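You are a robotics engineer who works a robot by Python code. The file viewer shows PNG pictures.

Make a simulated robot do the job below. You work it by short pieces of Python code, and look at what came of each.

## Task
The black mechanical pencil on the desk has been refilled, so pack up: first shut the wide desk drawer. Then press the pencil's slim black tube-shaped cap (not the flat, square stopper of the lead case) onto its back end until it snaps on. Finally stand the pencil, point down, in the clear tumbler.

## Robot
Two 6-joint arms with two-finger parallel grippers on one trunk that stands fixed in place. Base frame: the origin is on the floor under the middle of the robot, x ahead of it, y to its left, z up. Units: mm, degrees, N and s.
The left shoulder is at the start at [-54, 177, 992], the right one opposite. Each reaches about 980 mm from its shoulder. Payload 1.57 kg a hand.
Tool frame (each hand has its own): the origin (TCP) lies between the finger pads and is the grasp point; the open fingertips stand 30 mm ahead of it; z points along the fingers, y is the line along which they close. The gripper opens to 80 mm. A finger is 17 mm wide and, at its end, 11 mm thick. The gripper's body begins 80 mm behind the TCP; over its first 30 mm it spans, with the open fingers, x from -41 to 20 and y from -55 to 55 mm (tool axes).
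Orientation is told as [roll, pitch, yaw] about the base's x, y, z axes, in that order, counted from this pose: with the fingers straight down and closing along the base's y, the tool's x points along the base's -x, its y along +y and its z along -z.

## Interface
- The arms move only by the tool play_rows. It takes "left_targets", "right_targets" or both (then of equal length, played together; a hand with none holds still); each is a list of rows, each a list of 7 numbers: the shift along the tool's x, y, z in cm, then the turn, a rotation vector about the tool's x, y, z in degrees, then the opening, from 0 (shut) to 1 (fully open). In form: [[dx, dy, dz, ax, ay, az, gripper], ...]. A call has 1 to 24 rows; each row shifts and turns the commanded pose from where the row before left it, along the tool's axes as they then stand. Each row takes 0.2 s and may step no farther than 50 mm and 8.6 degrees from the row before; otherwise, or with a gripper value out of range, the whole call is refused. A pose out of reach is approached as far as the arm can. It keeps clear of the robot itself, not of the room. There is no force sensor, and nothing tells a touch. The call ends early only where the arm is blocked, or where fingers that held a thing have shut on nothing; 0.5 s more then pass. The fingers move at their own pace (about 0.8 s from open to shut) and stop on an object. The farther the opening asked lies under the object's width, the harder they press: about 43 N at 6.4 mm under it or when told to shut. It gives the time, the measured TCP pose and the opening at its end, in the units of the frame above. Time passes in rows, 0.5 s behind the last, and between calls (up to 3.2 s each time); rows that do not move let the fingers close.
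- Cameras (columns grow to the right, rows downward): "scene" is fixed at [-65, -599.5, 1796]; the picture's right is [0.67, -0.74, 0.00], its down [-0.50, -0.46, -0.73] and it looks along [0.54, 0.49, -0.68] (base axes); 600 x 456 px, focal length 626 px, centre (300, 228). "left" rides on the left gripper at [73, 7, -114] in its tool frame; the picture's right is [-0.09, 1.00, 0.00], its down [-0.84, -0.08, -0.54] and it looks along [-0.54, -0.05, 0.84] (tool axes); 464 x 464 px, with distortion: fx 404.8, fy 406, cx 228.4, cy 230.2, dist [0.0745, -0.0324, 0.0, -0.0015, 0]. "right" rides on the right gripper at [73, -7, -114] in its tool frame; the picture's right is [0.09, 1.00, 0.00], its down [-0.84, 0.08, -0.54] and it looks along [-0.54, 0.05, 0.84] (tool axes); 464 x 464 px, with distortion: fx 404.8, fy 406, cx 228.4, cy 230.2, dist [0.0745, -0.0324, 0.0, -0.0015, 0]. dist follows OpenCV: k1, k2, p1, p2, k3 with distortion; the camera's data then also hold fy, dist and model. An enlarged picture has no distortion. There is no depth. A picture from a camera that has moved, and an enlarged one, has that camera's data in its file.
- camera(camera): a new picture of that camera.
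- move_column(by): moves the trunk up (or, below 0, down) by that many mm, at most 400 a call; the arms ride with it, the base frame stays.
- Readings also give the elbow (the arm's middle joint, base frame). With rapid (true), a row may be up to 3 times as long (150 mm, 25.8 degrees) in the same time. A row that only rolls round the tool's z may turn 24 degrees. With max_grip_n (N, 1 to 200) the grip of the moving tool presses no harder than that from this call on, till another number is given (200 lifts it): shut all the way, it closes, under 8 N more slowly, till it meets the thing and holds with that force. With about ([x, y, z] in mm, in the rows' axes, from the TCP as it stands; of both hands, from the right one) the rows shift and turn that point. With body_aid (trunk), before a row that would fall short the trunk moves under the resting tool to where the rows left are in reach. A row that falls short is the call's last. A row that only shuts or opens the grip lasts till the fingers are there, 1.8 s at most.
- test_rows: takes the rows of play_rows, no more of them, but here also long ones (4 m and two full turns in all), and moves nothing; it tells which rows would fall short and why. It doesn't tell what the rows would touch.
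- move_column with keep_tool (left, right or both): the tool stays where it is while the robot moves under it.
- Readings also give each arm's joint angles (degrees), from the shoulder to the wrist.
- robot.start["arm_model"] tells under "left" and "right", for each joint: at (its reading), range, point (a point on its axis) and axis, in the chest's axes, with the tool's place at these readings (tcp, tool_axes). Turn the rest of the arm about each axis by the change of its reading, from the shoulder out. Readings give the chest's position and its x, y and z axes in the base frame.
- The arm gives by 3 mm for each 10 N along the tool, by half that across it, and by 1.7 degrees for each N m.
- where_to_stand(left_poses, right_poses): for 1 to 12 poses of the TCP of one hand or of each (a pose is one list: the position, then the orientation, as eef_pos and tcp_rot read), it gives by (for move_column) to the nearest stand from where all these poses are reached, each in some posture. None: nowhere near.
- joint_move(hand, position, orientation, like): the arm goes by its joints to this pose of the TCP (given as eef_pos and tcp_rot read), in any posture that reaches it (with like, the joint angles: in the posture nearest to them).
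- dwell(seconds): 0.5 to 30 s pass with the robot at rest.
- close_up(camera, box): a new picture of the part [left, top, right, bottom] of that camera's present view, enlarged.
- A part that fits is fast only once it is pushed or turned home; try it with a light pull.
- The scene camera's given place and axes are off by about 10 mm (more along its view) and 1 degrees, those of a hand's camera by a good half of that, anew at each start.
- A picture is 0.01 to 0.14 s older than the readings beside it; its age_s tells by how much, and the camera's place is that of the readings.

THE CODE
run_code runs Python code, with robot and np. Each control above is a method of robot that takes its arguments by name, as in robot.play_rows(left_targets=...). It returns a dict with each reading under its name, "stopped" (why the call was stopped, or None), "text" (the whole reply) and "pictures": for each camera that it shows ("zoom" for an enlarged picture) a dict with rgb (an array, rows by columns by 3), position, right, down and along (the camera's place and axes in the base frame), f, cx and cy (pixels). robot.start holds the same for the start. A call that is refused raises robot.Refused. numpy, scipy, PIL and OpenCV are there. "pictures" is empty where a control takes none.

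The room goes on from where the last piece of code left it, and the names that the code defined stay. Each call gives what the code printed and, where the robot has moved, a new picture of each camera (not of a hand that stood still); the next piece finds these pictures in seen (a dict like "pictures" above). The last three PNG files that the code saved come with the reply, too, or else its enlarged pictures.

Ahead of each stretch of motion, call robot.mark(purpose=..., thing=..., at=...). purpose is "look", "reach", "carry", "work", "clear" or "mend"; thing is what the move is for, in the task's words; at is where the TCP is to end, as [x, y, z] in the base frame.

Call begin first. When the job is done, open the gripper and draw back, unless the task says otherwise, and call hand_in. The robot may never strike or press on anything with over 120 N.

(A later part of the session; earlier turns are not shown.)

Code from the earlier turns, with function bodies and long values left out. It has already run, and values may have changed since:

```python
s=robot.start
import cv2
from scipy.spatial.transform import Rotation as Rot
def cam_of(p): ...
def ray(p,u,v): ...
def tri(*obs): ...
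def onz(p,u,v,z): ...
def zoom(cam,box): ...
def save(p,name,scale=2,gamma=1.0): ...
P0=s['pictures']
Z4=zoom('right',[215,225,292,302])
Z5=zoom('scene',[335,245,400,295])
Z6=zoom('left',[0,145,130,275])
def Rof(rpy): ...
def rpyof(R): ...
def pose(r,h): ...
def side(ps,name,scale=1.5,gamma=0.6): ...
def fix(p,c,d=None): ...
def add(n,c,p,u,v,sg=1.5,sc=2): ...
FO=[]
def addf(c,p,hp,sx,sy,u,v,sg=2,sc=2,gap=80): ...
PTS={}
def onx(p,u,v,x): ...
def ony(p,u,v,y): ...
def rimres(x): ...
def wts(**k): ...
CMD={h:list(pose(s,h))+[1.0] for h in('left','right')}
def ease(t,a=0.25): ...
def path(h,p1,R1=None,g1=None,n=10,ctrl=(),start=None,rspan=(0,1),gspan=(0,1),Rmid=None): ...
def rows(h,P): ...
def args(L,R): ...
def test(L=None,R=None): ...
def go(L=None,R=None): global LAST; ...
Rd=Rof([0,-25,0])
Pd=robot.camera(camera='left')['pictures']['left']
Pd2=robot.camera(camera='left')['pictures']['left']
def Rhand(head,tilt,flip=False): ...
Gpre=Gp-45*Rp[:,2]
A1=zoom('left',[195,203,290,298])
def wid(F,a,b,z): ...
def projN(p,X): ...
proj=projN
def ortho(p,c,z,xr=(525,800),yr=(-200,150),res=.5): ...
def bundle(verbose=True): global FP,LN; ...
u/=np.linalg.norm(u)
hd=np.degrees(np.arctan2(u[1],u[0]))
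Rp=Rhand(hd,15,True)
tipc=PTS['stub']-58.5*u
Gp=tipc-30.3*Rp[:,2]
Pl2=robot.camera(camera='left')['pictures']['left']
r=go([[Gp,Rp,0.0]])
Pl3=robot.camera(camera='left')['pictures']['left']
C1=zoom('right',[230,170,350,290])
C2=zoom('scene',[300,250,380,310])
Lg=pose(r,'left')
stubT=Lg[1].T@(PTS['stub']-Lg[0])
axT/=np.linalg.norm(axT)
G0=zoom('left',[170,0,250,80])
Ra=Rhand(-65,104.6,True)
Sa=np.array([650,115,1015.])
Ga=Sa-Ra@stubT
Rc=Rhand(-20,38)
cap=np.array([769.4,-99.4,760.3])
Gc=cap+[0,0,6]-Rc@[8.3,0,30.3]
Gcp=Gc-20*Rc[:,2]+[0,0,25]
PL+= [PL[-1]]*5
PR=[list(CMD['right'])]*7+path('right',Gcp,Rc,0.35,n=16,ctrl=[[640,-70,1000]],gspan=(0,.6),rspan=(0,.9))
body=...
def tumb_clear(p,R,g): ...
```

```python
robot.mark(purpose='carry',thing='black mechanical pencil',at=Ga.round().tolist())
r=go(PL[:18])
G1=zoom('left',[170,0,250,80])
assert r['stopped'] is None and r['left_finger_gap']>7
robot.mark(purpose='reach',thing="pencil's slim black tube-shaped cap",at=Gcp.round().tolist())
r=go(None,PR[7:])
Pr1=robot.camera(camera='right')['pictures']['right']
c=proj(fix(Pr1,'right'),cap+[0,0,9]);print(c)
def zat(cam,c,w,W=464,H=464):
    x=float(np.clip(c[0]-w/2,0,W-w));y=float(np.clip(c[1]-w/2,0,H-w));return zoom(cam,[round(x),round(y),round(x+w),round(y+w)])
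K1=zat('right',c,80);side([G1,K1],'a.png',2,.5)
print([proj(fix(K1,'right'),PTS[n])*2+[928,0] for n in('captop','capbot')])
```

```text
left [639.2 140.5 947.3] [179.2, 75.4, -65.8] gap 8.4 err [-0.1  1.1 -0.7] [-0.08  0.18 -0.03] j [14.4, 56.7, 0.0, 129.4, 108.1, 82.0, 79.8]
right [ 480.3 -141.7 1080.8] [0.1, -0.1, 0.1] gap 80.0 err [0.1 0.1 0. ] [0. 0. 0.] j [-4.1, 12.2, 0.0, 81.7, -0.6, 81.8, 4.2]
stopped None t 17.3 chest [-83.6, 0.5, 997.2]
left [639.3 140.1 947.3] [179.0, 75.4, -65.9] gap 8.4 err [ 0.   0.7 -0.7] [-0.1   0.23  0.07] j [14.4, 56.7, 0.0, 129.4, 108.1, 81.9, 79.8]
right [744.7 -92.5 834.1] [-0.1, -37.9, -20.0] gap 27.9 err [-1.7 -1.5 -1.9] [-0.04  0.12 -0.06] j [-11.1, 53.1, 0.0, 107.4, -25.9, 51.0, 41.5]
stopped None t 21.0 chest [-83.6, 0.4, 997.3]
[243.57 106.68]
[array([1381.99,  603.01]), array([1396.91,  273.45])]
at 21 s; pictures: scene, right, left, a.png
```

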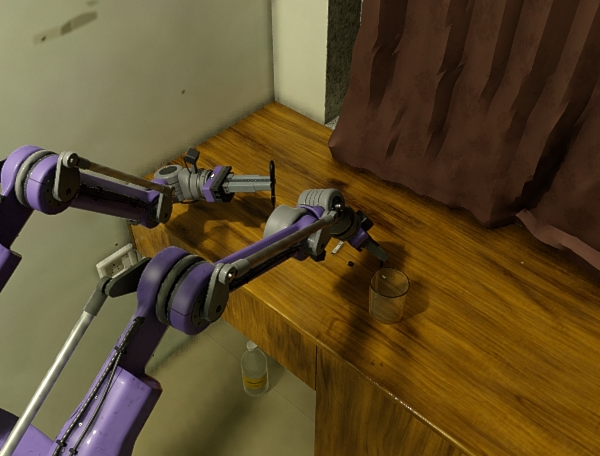

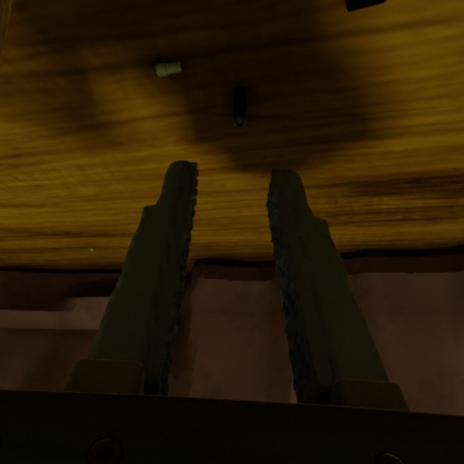

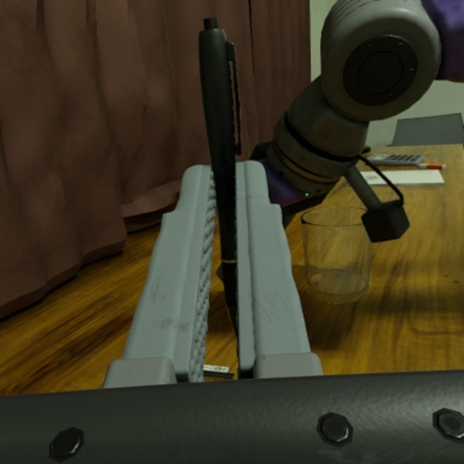

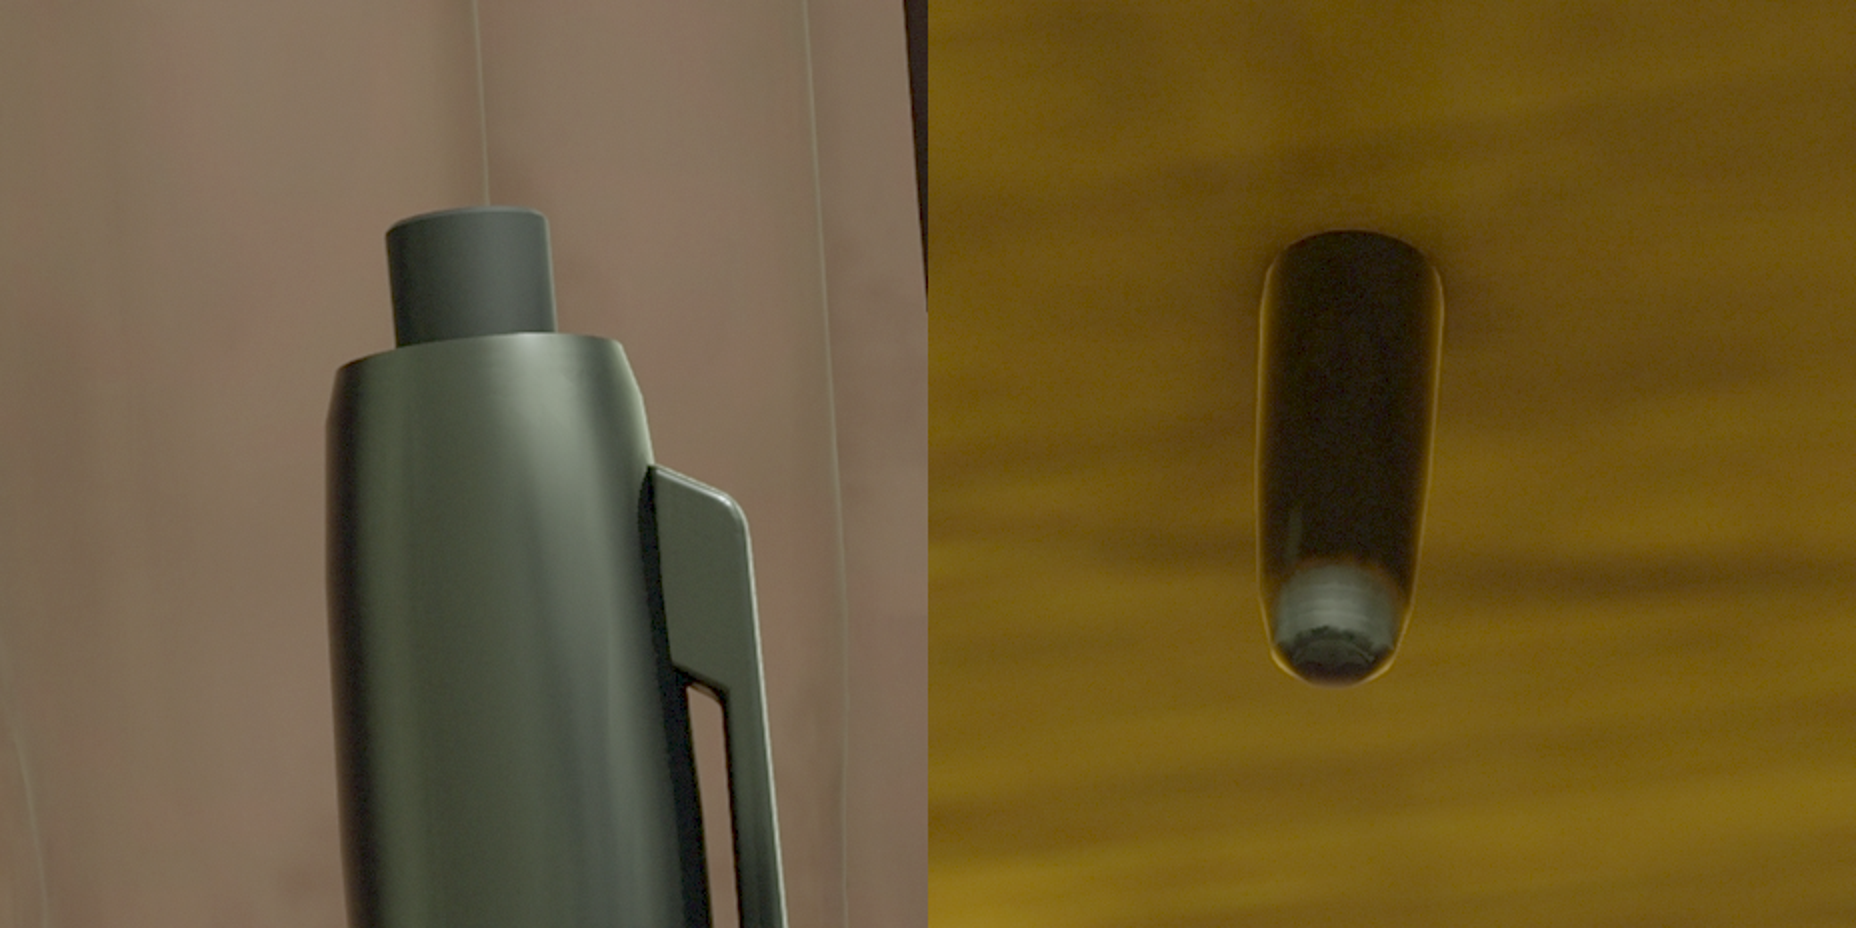

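```python
def camM(p):
    M=np.array([p['right'],p['down'],p['along']],float).T;U,_,Vt=np.linalg.svd(M);return U@Vt
MNT={}
for h in('left','right'):
    p_,R_=pose(s,h);MNT[h]=(R_.T@(np.array(P0[h]['position'])-p_),R_.T@camM(P0[h]));print(MNT[h][0])
def hand(p,h):
    R_=camM(p)@MNT[h][1].T;return np.array(p['position'])-R_@MNT[h][0],R_
FO[:]=[(f[0],f[1],hand(f[1],f[0]))+f[3:] if f[0]!='scene' else f for f in FO]
K1=zat('right',c,80);K2=zat('right',[168,69],80);G1=zoom('left',[170,0,250,80])
print(hand(K1,'right')[0],rpyof(hand(K1,'right')[1]),hand(G1,'left')[0])
side([K1,K2],'a.png',2,.5)
print([proj(fix(K1,'right'),PTS[n])*2 for n in('captop','capbot')])
La=hand(G1,'left');Sw=La[0]+La[1]@stubT;print(Sw,La[1]@axT)
S1=zat('scene',proj(fix(P0['scene'],'scene'),Sw-[0,0,60]),76,600,456);save(S1,'b.png',2,.5)
print(proj(fix(S1,'scene'),Sw)*2,proj(fix(S1,'scene'),Sw-133.3*La[1]@axT)*2)
```

```text
[  72.81    6.97 -114.1 ]
[  72.71   -5.37 -113.64]
[744.34 -93.49 835.62] [ -0.06 -37.91 -19.82] [639.54 141.24 946.25]
[array([453.99, 603.01]), array([468.91, 273.45])]
[ 650.44  116.82 1013.27] [0.01 0.   1.  ]
[591.35 178.12] [613.07 762.98]
at 21 s; pictures: a.png, b.png
```

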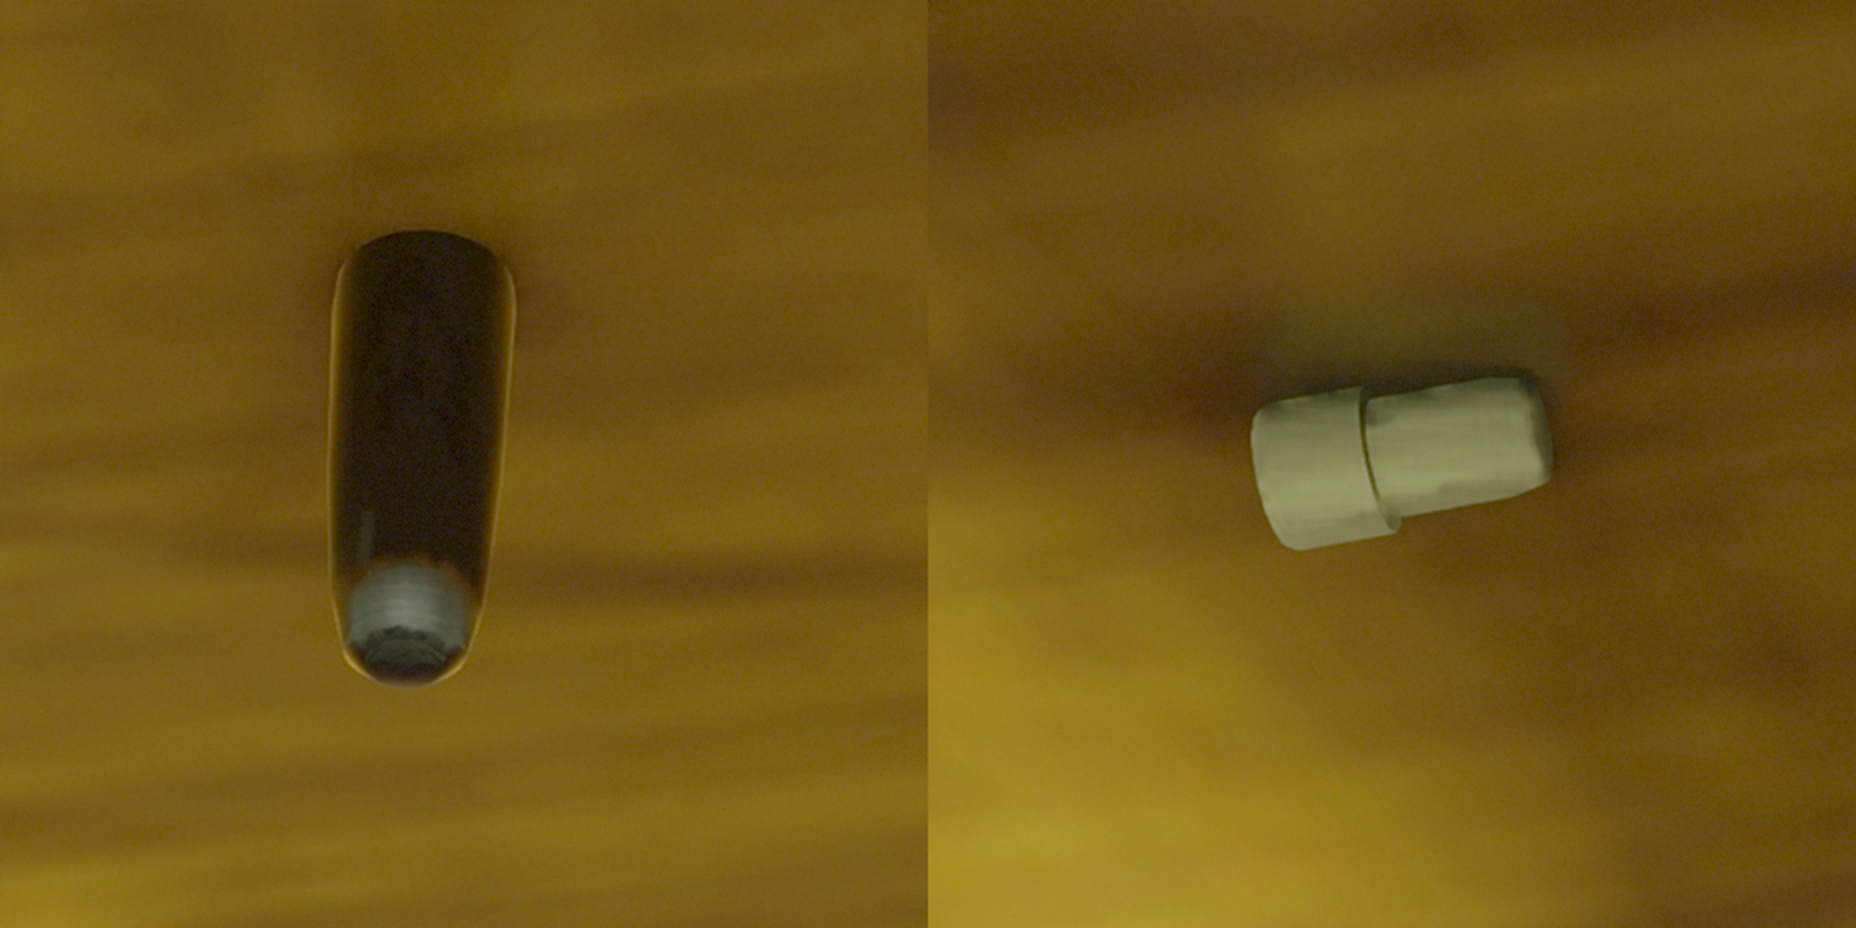

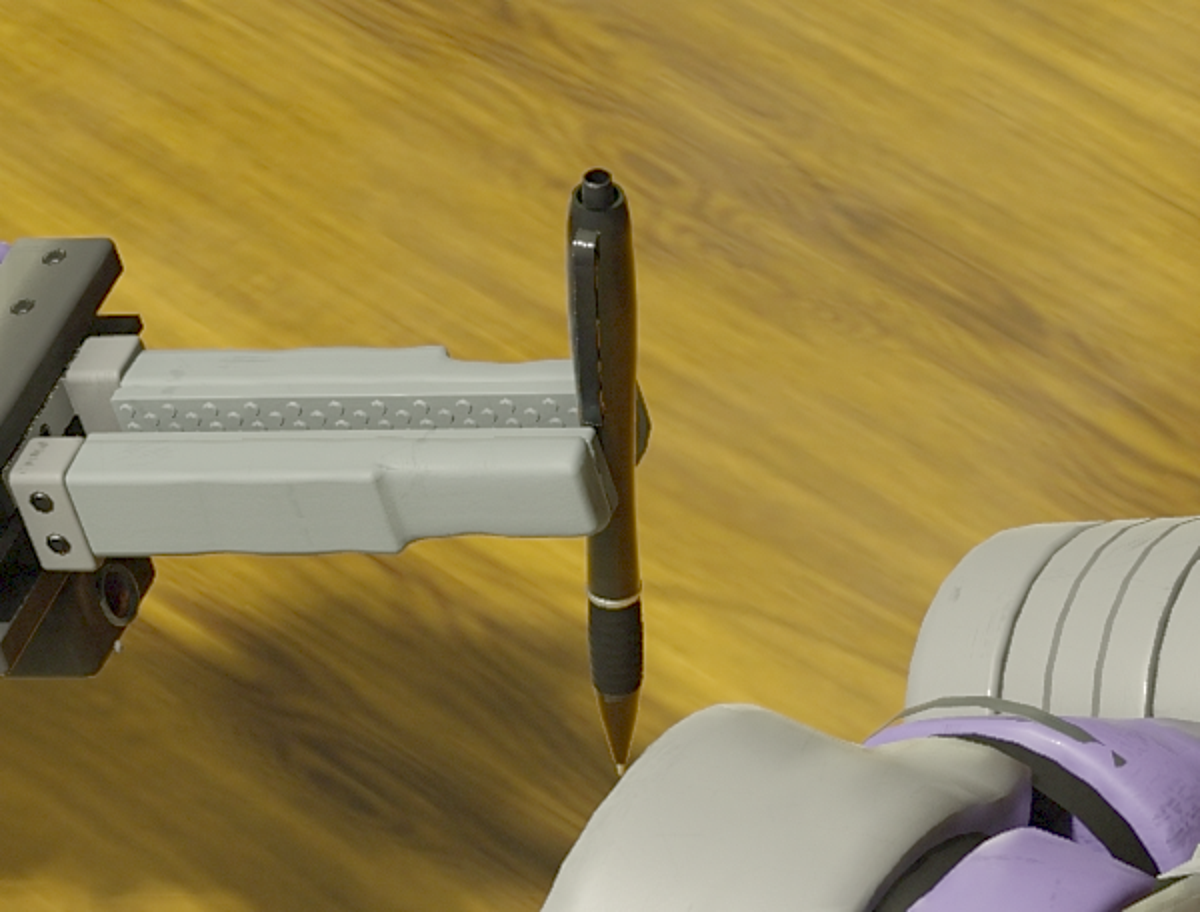

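```python
F=fix(K1,'right')
b=onz(F,424/2,288/2,760.3);print('cap base',b,'width',wid(F,(333,300),(516,308),760.8))
print('with scene',tri((F,424/2,288/2),(fix(Z5,'scene'),849/2,383/2)),'with left',tri((F,424/2,288/2),(fix(Z6,'left'),66/2,762/2)),'with right0',tri((F,424/2,288/2),(fix(Z4,'right'),345/2,676/2)))
for hgt in(16,17,18,19):print(hgt,proj(F,b+[0,0,hgt])*2)
print('cam',F['position'])
for P_,h,cm in((P0['left'],'left',pose(s,'left')),(Pd,'left',(np.array([374,205,741]),Rd)),(Pd2,'left',(np.array([506,205,741]),Rd)),(A1,'left',(Gpre,Rhand(-48.3,15,True))),(Pl2,'left',(Gp,Rp)),(G0,'left',(Gp,Rp)),(G1,'left',(Ga,Ra)),(P0['right'],'right',pose(s,'right')),(K1,'right',(Gcp,Rc))):
    hp,hR=hand(P_,h);print(h,hp-cm[0],Rot.from_matrix(hR@cm[1].T).as_rotvec(degrees=True),np.array(P_['position'])-(cm[0]+cm[1]@[73,7 if h=='left' else -7,-114]))
S2=zat('scene',[378,258],76,600,456);save(S2,'a.png',2,.5)
```

```text
cap base [ 770.25 -101.46  760.3 ] width 7.34
with scene (array([ 767.5, -100.5,  762.7]), [0.2, 0.2]) with left (array([ 771.4, -101.5,  758.7]), [0.6, 0.6]) with right0 (array([ 766.1, -100. ,  764.1]), [0.3, 0.3])
16 [404.98 628.38]
17 [403.76 650.32]
18 [402.53 672.33]
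19 [401.29 694.43]
cam [620.7  -56.23 883.8 ]
left [0. 0. 0.] [-0. -0.  0.] [ 0.19 -0.03  0.1 ]
left [ 0.06 -0.4  -2.27] [ 0.09 -0.04 -0.07] [ 0.14 -0.4  -2.17]
left [-1.    0.71  0.73] [ 0.16  0.31 -0.11] [-0.46  0.7   1.53]
left [ 0.25  1.84 -0.49] [ 0.    0.02 -0.23] [ 0.03  1.91 -0.45]
left [0.64 1.57 0.12] [ 0.09 -0.01 -0.16] [0.39 1.48 0.12]
left [0.73 1.56 0.12] [ 0.08 -0.01 -0.16] [0.49 1.48 0.12]
left [ 0.24  1.8  -1.7 ] [-0.02  0.17  0.01] [ 0.35  1.86 -1.76]
right [-0. -0.  0.] [ 0. -0.  0.] [ 0.29  1.63 -0.36]
right [-2.1  -2.44 -0.43] [-0.01  0.1   0.14] [-1.14 -1.36 -0.34]
at 21 s; pictures: a.png
```

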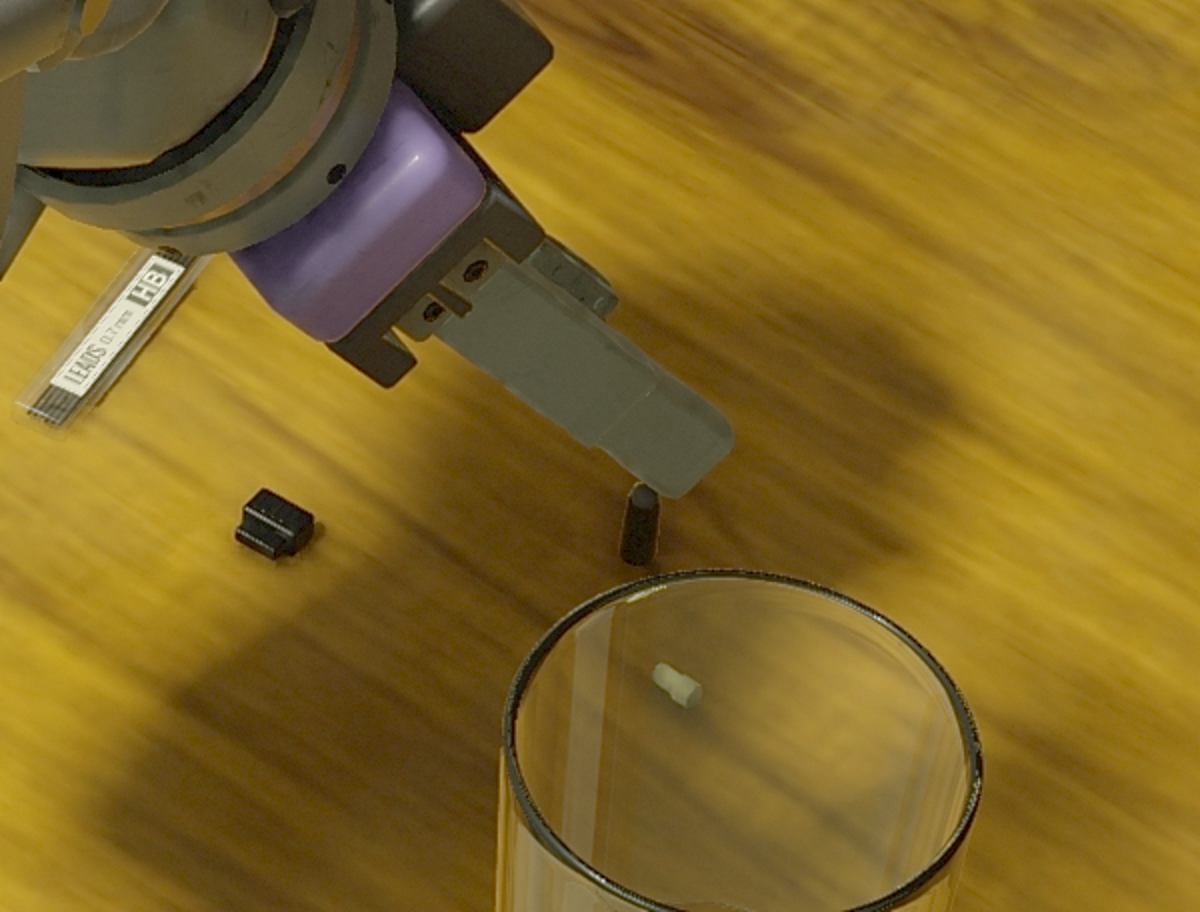

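```python
cap=np.array([768.8,-101,761.2])
Gc=Gcp+(cap+[0,0,5.5]-Rc@[8.3,0,30.3])-hand(K1,'right')[0]+[-.5,-.5,0];print(Gc)
robot.mark(purpose='reach',thing="pencil's slim black tube-shaped cap",at=Gc.round().tolist())
r=go(None,path('right',Gc,Rc,0.22,n=6,gspan=(0,.7)))
K3=zat('right',[235,175],80);S3=zat('scene',[378,258],76,600,456);save(K3,'a.png',2,.5);save(S3,'b.png',2,.5)
print(hand(K3,'right')[0])
```

```text
[759.02 -94.92 796.11]
left [639.4 140.1 947.2] [179.0, 75.4, -65.9] gap 8.4 err [ 0.1  0.7 -0.8] [-0.1   0.23  0.07] j [14.4, 56.7, 0.0, 129.4, 108.1, 81.9, 79.8]
right [758.  -96.  794.8] [-0.1, -37.9, -20.0] gap 18.1 err [-1.  -1.1 -1.3] [-0.04  0.12 -0.06] j [-10.5, 59.0, 0.0, 108.9, -25.5, 50.8, 40.8]
stopped None t 22.6 chest [-83.5, 0.4, 997.3]
[756.85 -97.52 795.37]
at 23 s; pictures: scene, right, a.png, b.png
```

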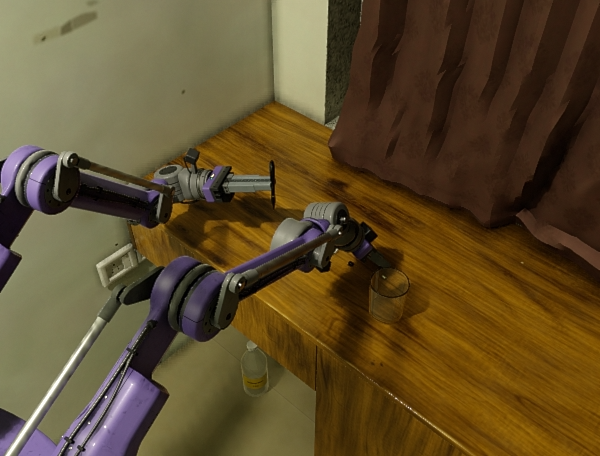

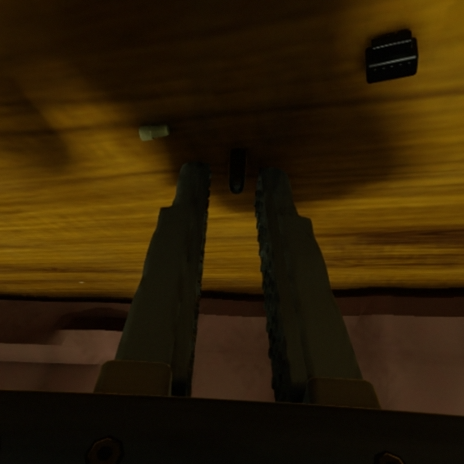

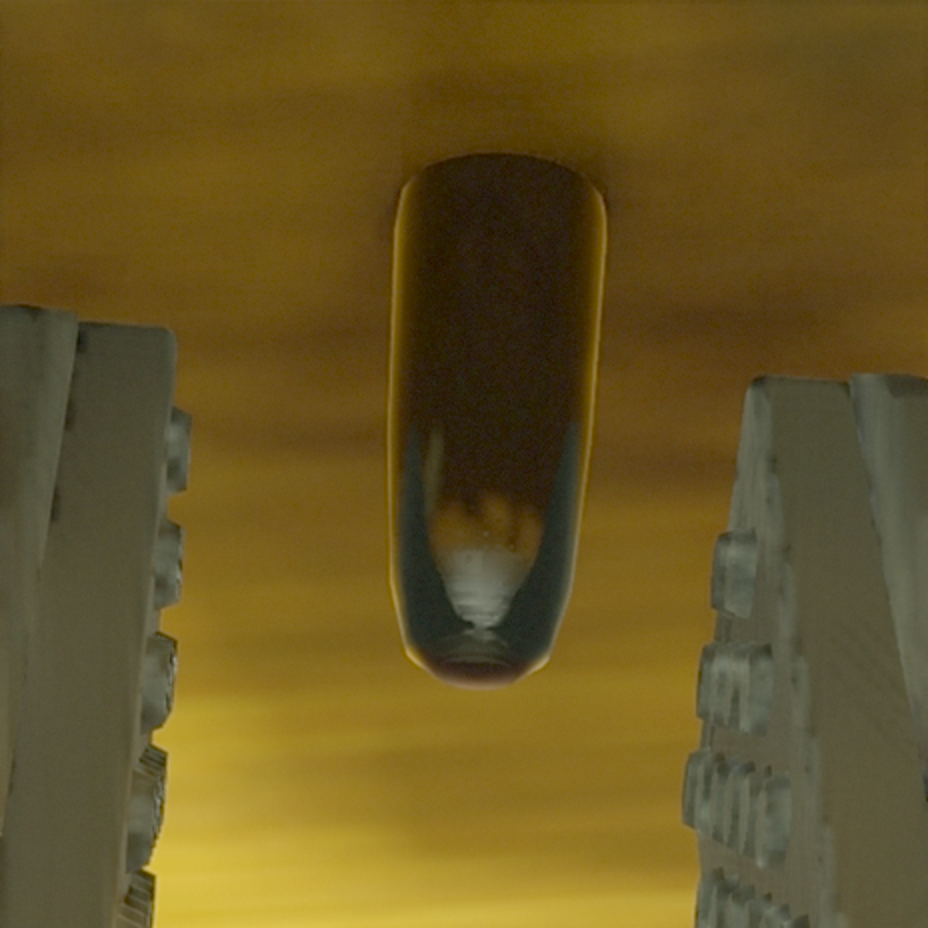

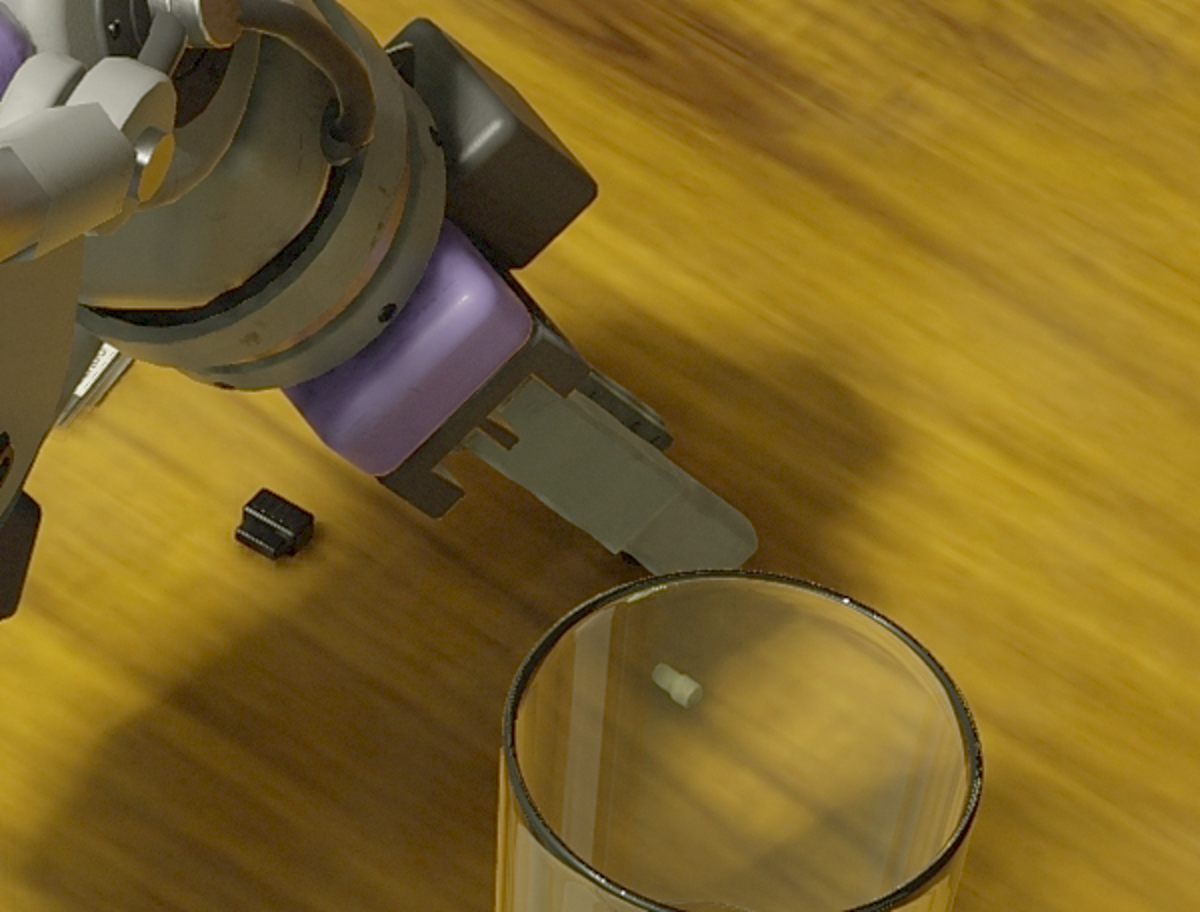

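```python
F3=fix(K3,'right');hp,hR=hand(K3,'right')
for nm,a,b_ in(('front of mouth',(427,231),(502,153)),('top',(403,688),(474,690))):
    X,e=tri((F,a[0]/2,a[1]/2),(F3,b_[0]/2,b_[1]/2));print(nm,X,e,hR.T@(X-hp))
corner=hp+hR@[8.3,0,30.3];print('corner',corner,proj(F3,corner)*2,[proj(F3,hp+hR@[8.3,y,30.3])*2 for y in(-9.5,9.5)])
X,e=tri((F3,501/2,205/2),(fix(Z5,'scene'),849/2,383/2));print('base w scene',X,e,hR.T@(X-hp))
for z in(760,761,762,763): print(z,wid(F,(333,300),(516,308),z+.5),wid(F3,(395,225),(608,235),z+.8))
```

```text
front of mouth [ 770.7 -101.6  757.1] [0.0, 0.0] [12.16  1.01 39.04]
top [ 775.  -102.8  775.7] [0.0, 0.0] [-2.79  1.29 27.1 ]
corner [ 768.18 -101.73  766.37] [465.63 352.74] [array([185.2 , 330.52]), array([744.75, 374.86])]
base w scene [ 768.  -100.3  761.5] [0.6, 0.6] [11.81  1.3  33.73]
760 7.35 7.35
761 7.29 7.26
762 7.23 7.17
763 7.17 7.09
at 23 s; pictures: none, as the robot has not moved
```

```python
def overlay(p,c,lines,box,sc=8,gamma=.5):
    a=(255*(p['rgb']/255.)**gamma).astype(np.uint8)[box[1]:box[3],box[0]:box[2]]
    a=cv2.resize(a,None,fx=sc,fy=sc,interpolation=cv2.INTER_CUBIC)
    for L,col in lines:
        uv=(proj(fix(p,c),np.array(L))-box[:2])*sc
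        cv2.polylines(a,[uv.round().astype(np.int32)],False,col,1,cv2.LINE_AA)
    return a
ims=[]
for S_,K_,gap in((S2,K1,28),(S3,K3,17.8)):
    hp_,hR_=hand(K_,'right');Ls=[]
    for y,col in((-(gap/2+.7),(255,0,0)),(-(gap/2+8.5),(0,255,0))):
        Ls.append(([hp_+hR_@v for v in([8.5,y,-60],[8.5,y,30.3],[-8.3,y,30.3],[-8.3,y,-60])],col))
    Ls.append(([[768,-100.3,761.5],[768,-100.3,779.5]],(0,255,255)))
    ims.append(overlay(S_,'scene',Ls,[270,170,390,300],7))
save(np.concatenate(ims,1),'a.png',1)
```

```text
at 23 s; pictures: a.png
```

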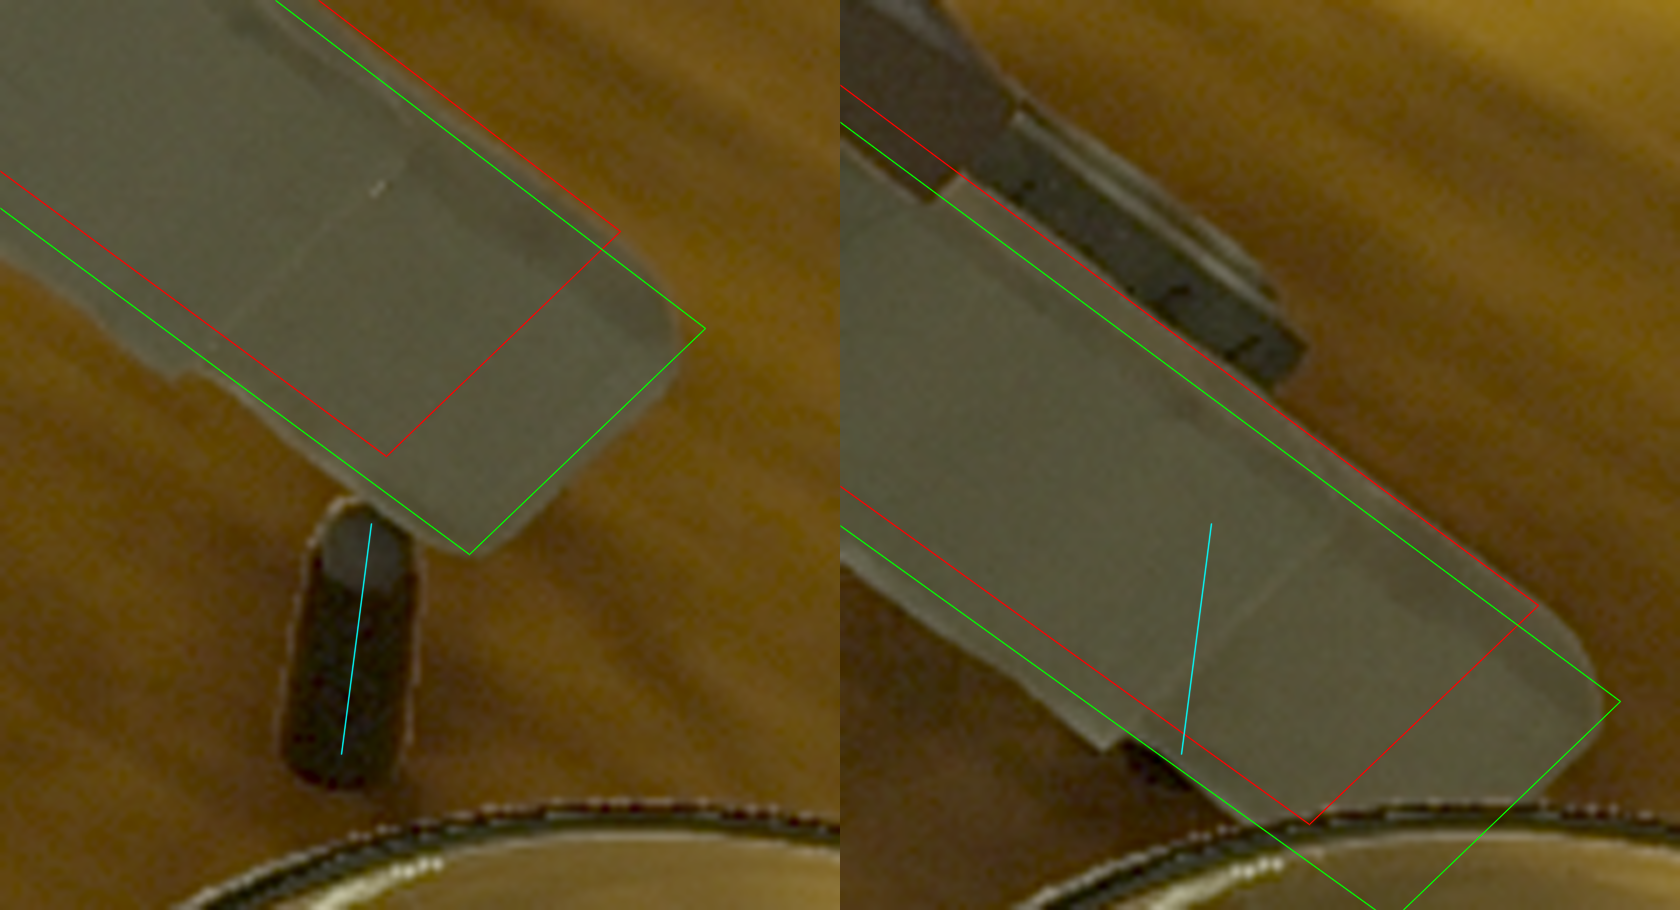

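```python
Gc2=Gc+1.25*Rc[:,1]+[0,0,0.6]
k=args(None,[[Gc2,Rc,.22],[Gc2,Rc,0.0]])
r=robot.play_rows(**k,max_grip_n=35);CMD['right']=[Gc2,Rc,0.0];print(r['text'])
K4=zat('right',[235,175],80);S4=zat('scene',[378,258],76,600,456);side([K3,K4],'a.png',2,.5);save(S4,'b.png',2,.5)
print(hand(K4,'right')[0])
```

```text
time_s: 23.6
left_eef_pos: [639.3, 140.1, 947.3]
left_tcp_rot: [179.0, 75.4, -65.9]
left_finger_gap: 8.4
left_joint angles: [14.4, 56.7, 0.0, 129.4, 108.1, 81.9, 79.8]
left_elbow: [249.4, 248.7, 1139.6]
right_eef_pos: [759.6, -95.4, 795.9]
right_tcp_rot: [-0.1, -37.9, -20.0]
right_finger_gap: 5.3
right_joint angles: [-10.6, 59.0, 0.0, 108.8, -25.6, 50.9, 41.0]
right_elbow: [255.8, -123.3, 1127.0]
right joints allow a turn about the tool's z of: [130.0, -210.0]
trunk travel left (down, up): [-275.0, 53.0]
chest position: [-83.6, 0.4, 997.2]
chest axes: [[0.9898, 0.0, -0.1423], [0.0, 1.0, 0.0], [0.1423, 0.0, 0.9898]]
[757.62 -95.72 797.28]
at 24 s; pictures: scene, right, a.png, b.png
```

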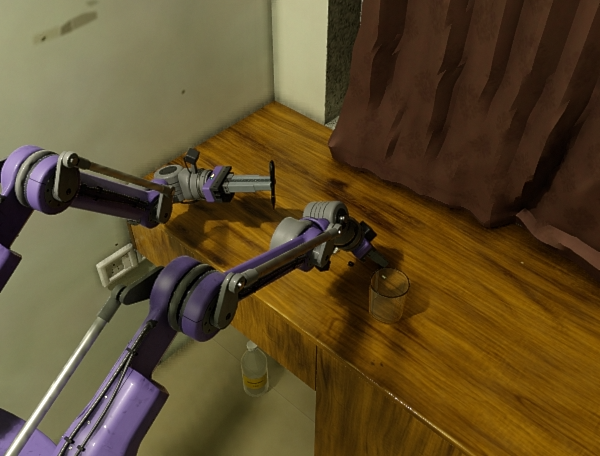

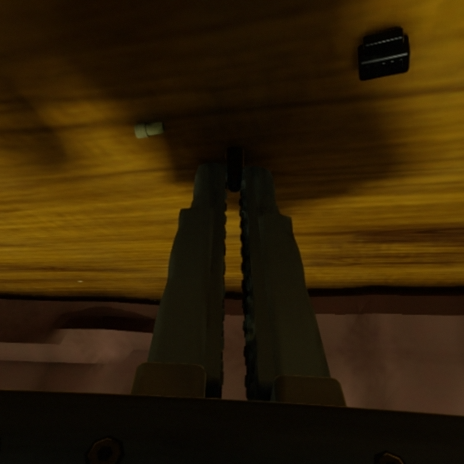

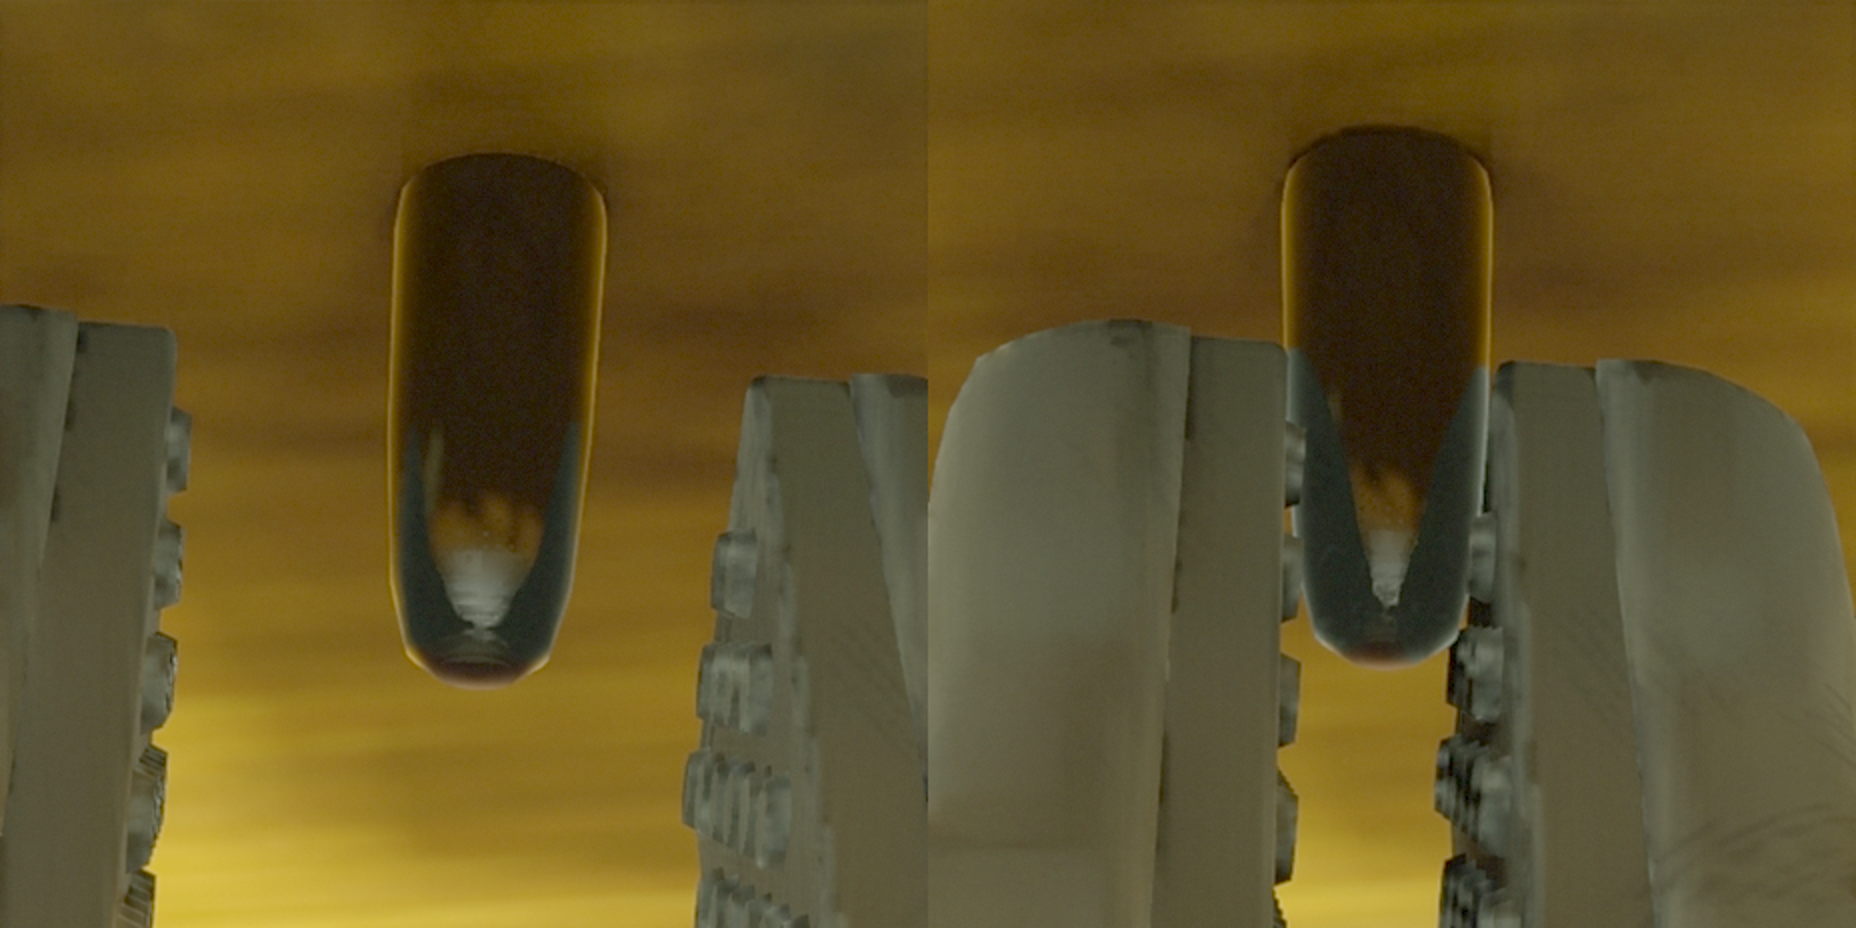

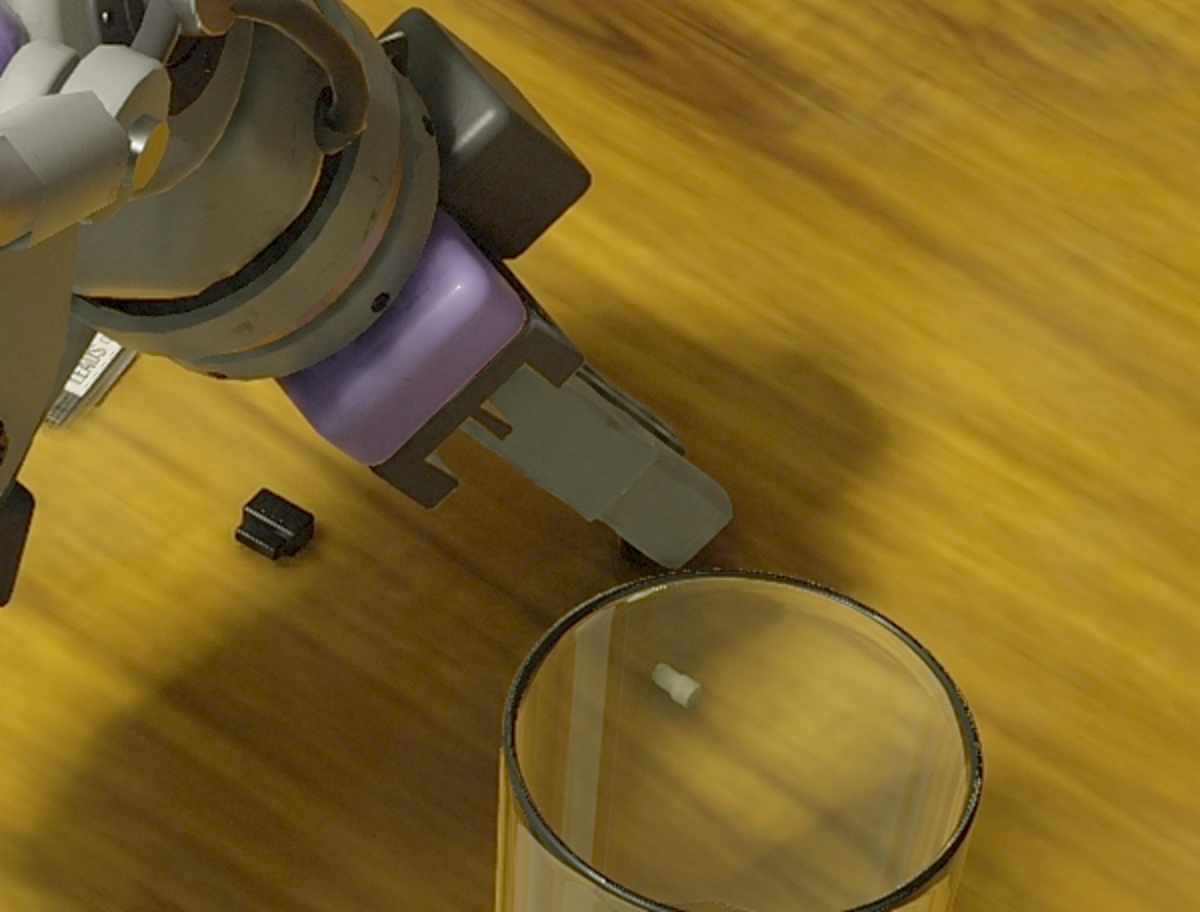

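```python
mouthT=np.array([11.81,0,33.73])+0.6*Rc.T@[0,0,-1]
Rb=Rhand(25,38)
Sw=np.array([650.6,116.2,1014.0])
Gb=Sw+[0,0,6]-Rb@mouthT+[1,1,0.5]
PR=path('right',Gb,Rb,0,n=17,ctrl=[Gc2+[-10,10,170],Gb+[15,-35,45]],rspan=(.15,.92))
print(np.array([np.r_[p+R@mouthT-Sw,tumb_clear(p,R,g)] for p,R,g in PR]).round());test(None,PR)
robot.mark(purpose='carry',thing="pencil's slim black tube-shaped cap",at=Gb.round().tolist())
r=go(None,PR)
def pair(name='a.png'):
    a=zoom('left',[170,0,250,80]);b=zoom('right',[195,105,275,185])
    save(np.concatenate([a['rgb'],b['rgb']],1),name,2,.5);return a,b
H1=pair()
```

```text
[[ 119. -214. -247.   20.]
 [ 118. -212. -233.   26.]
 [ 116. -208. -210.   46.]
 [ 110. -200. -179.   76.]
 [ 102. -186. -144.   95.]
 [  92. -169. -111.  118.]
 [  81. -149.  -81.  146.]
 [  69. -127.  -54.  176.]
 [  57. -105.  -31.  206.]
 [  44.  -82.  -12.  234.]
 [  33.  -61.    2.  259.]
 [  22.  -40.   11.  280.]
 [  13.  -23.   15.  297.]
 [   6.  -11.   14.  306.]
 [   3.   -3.   11.  310.]
 [   1.   -0.    8.  310.]
 [   1.    1.    6.  310.]]
right_targets 17 max step 38.61968706936365 4.583651642475176
every row is in reach
left [639.3 140.1 947.3] [179.0, 75.4, -65.9] gap 8.4 err [ 0.   0.7 -0.7] [-0.1   0.23  0.07] j [14.4, 56.7, 0.0, 129.4, 108.1, 81.9, 79.8]
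right [ 642.6  111.8 1054.5] [0.0, -37.9, 24.8] gap 5.3 err [ 1.4 -0.6 -0.5] [-0.04  0.09 -0.2 ] j [-23.4, 28.9, 0.0, 87.3, -2.3, 44.7, -1.6]
stopped None t 27.4 chest [-83.6, 0.4, 997.2]
at 27 s; pictures: scene, right, a.png
```

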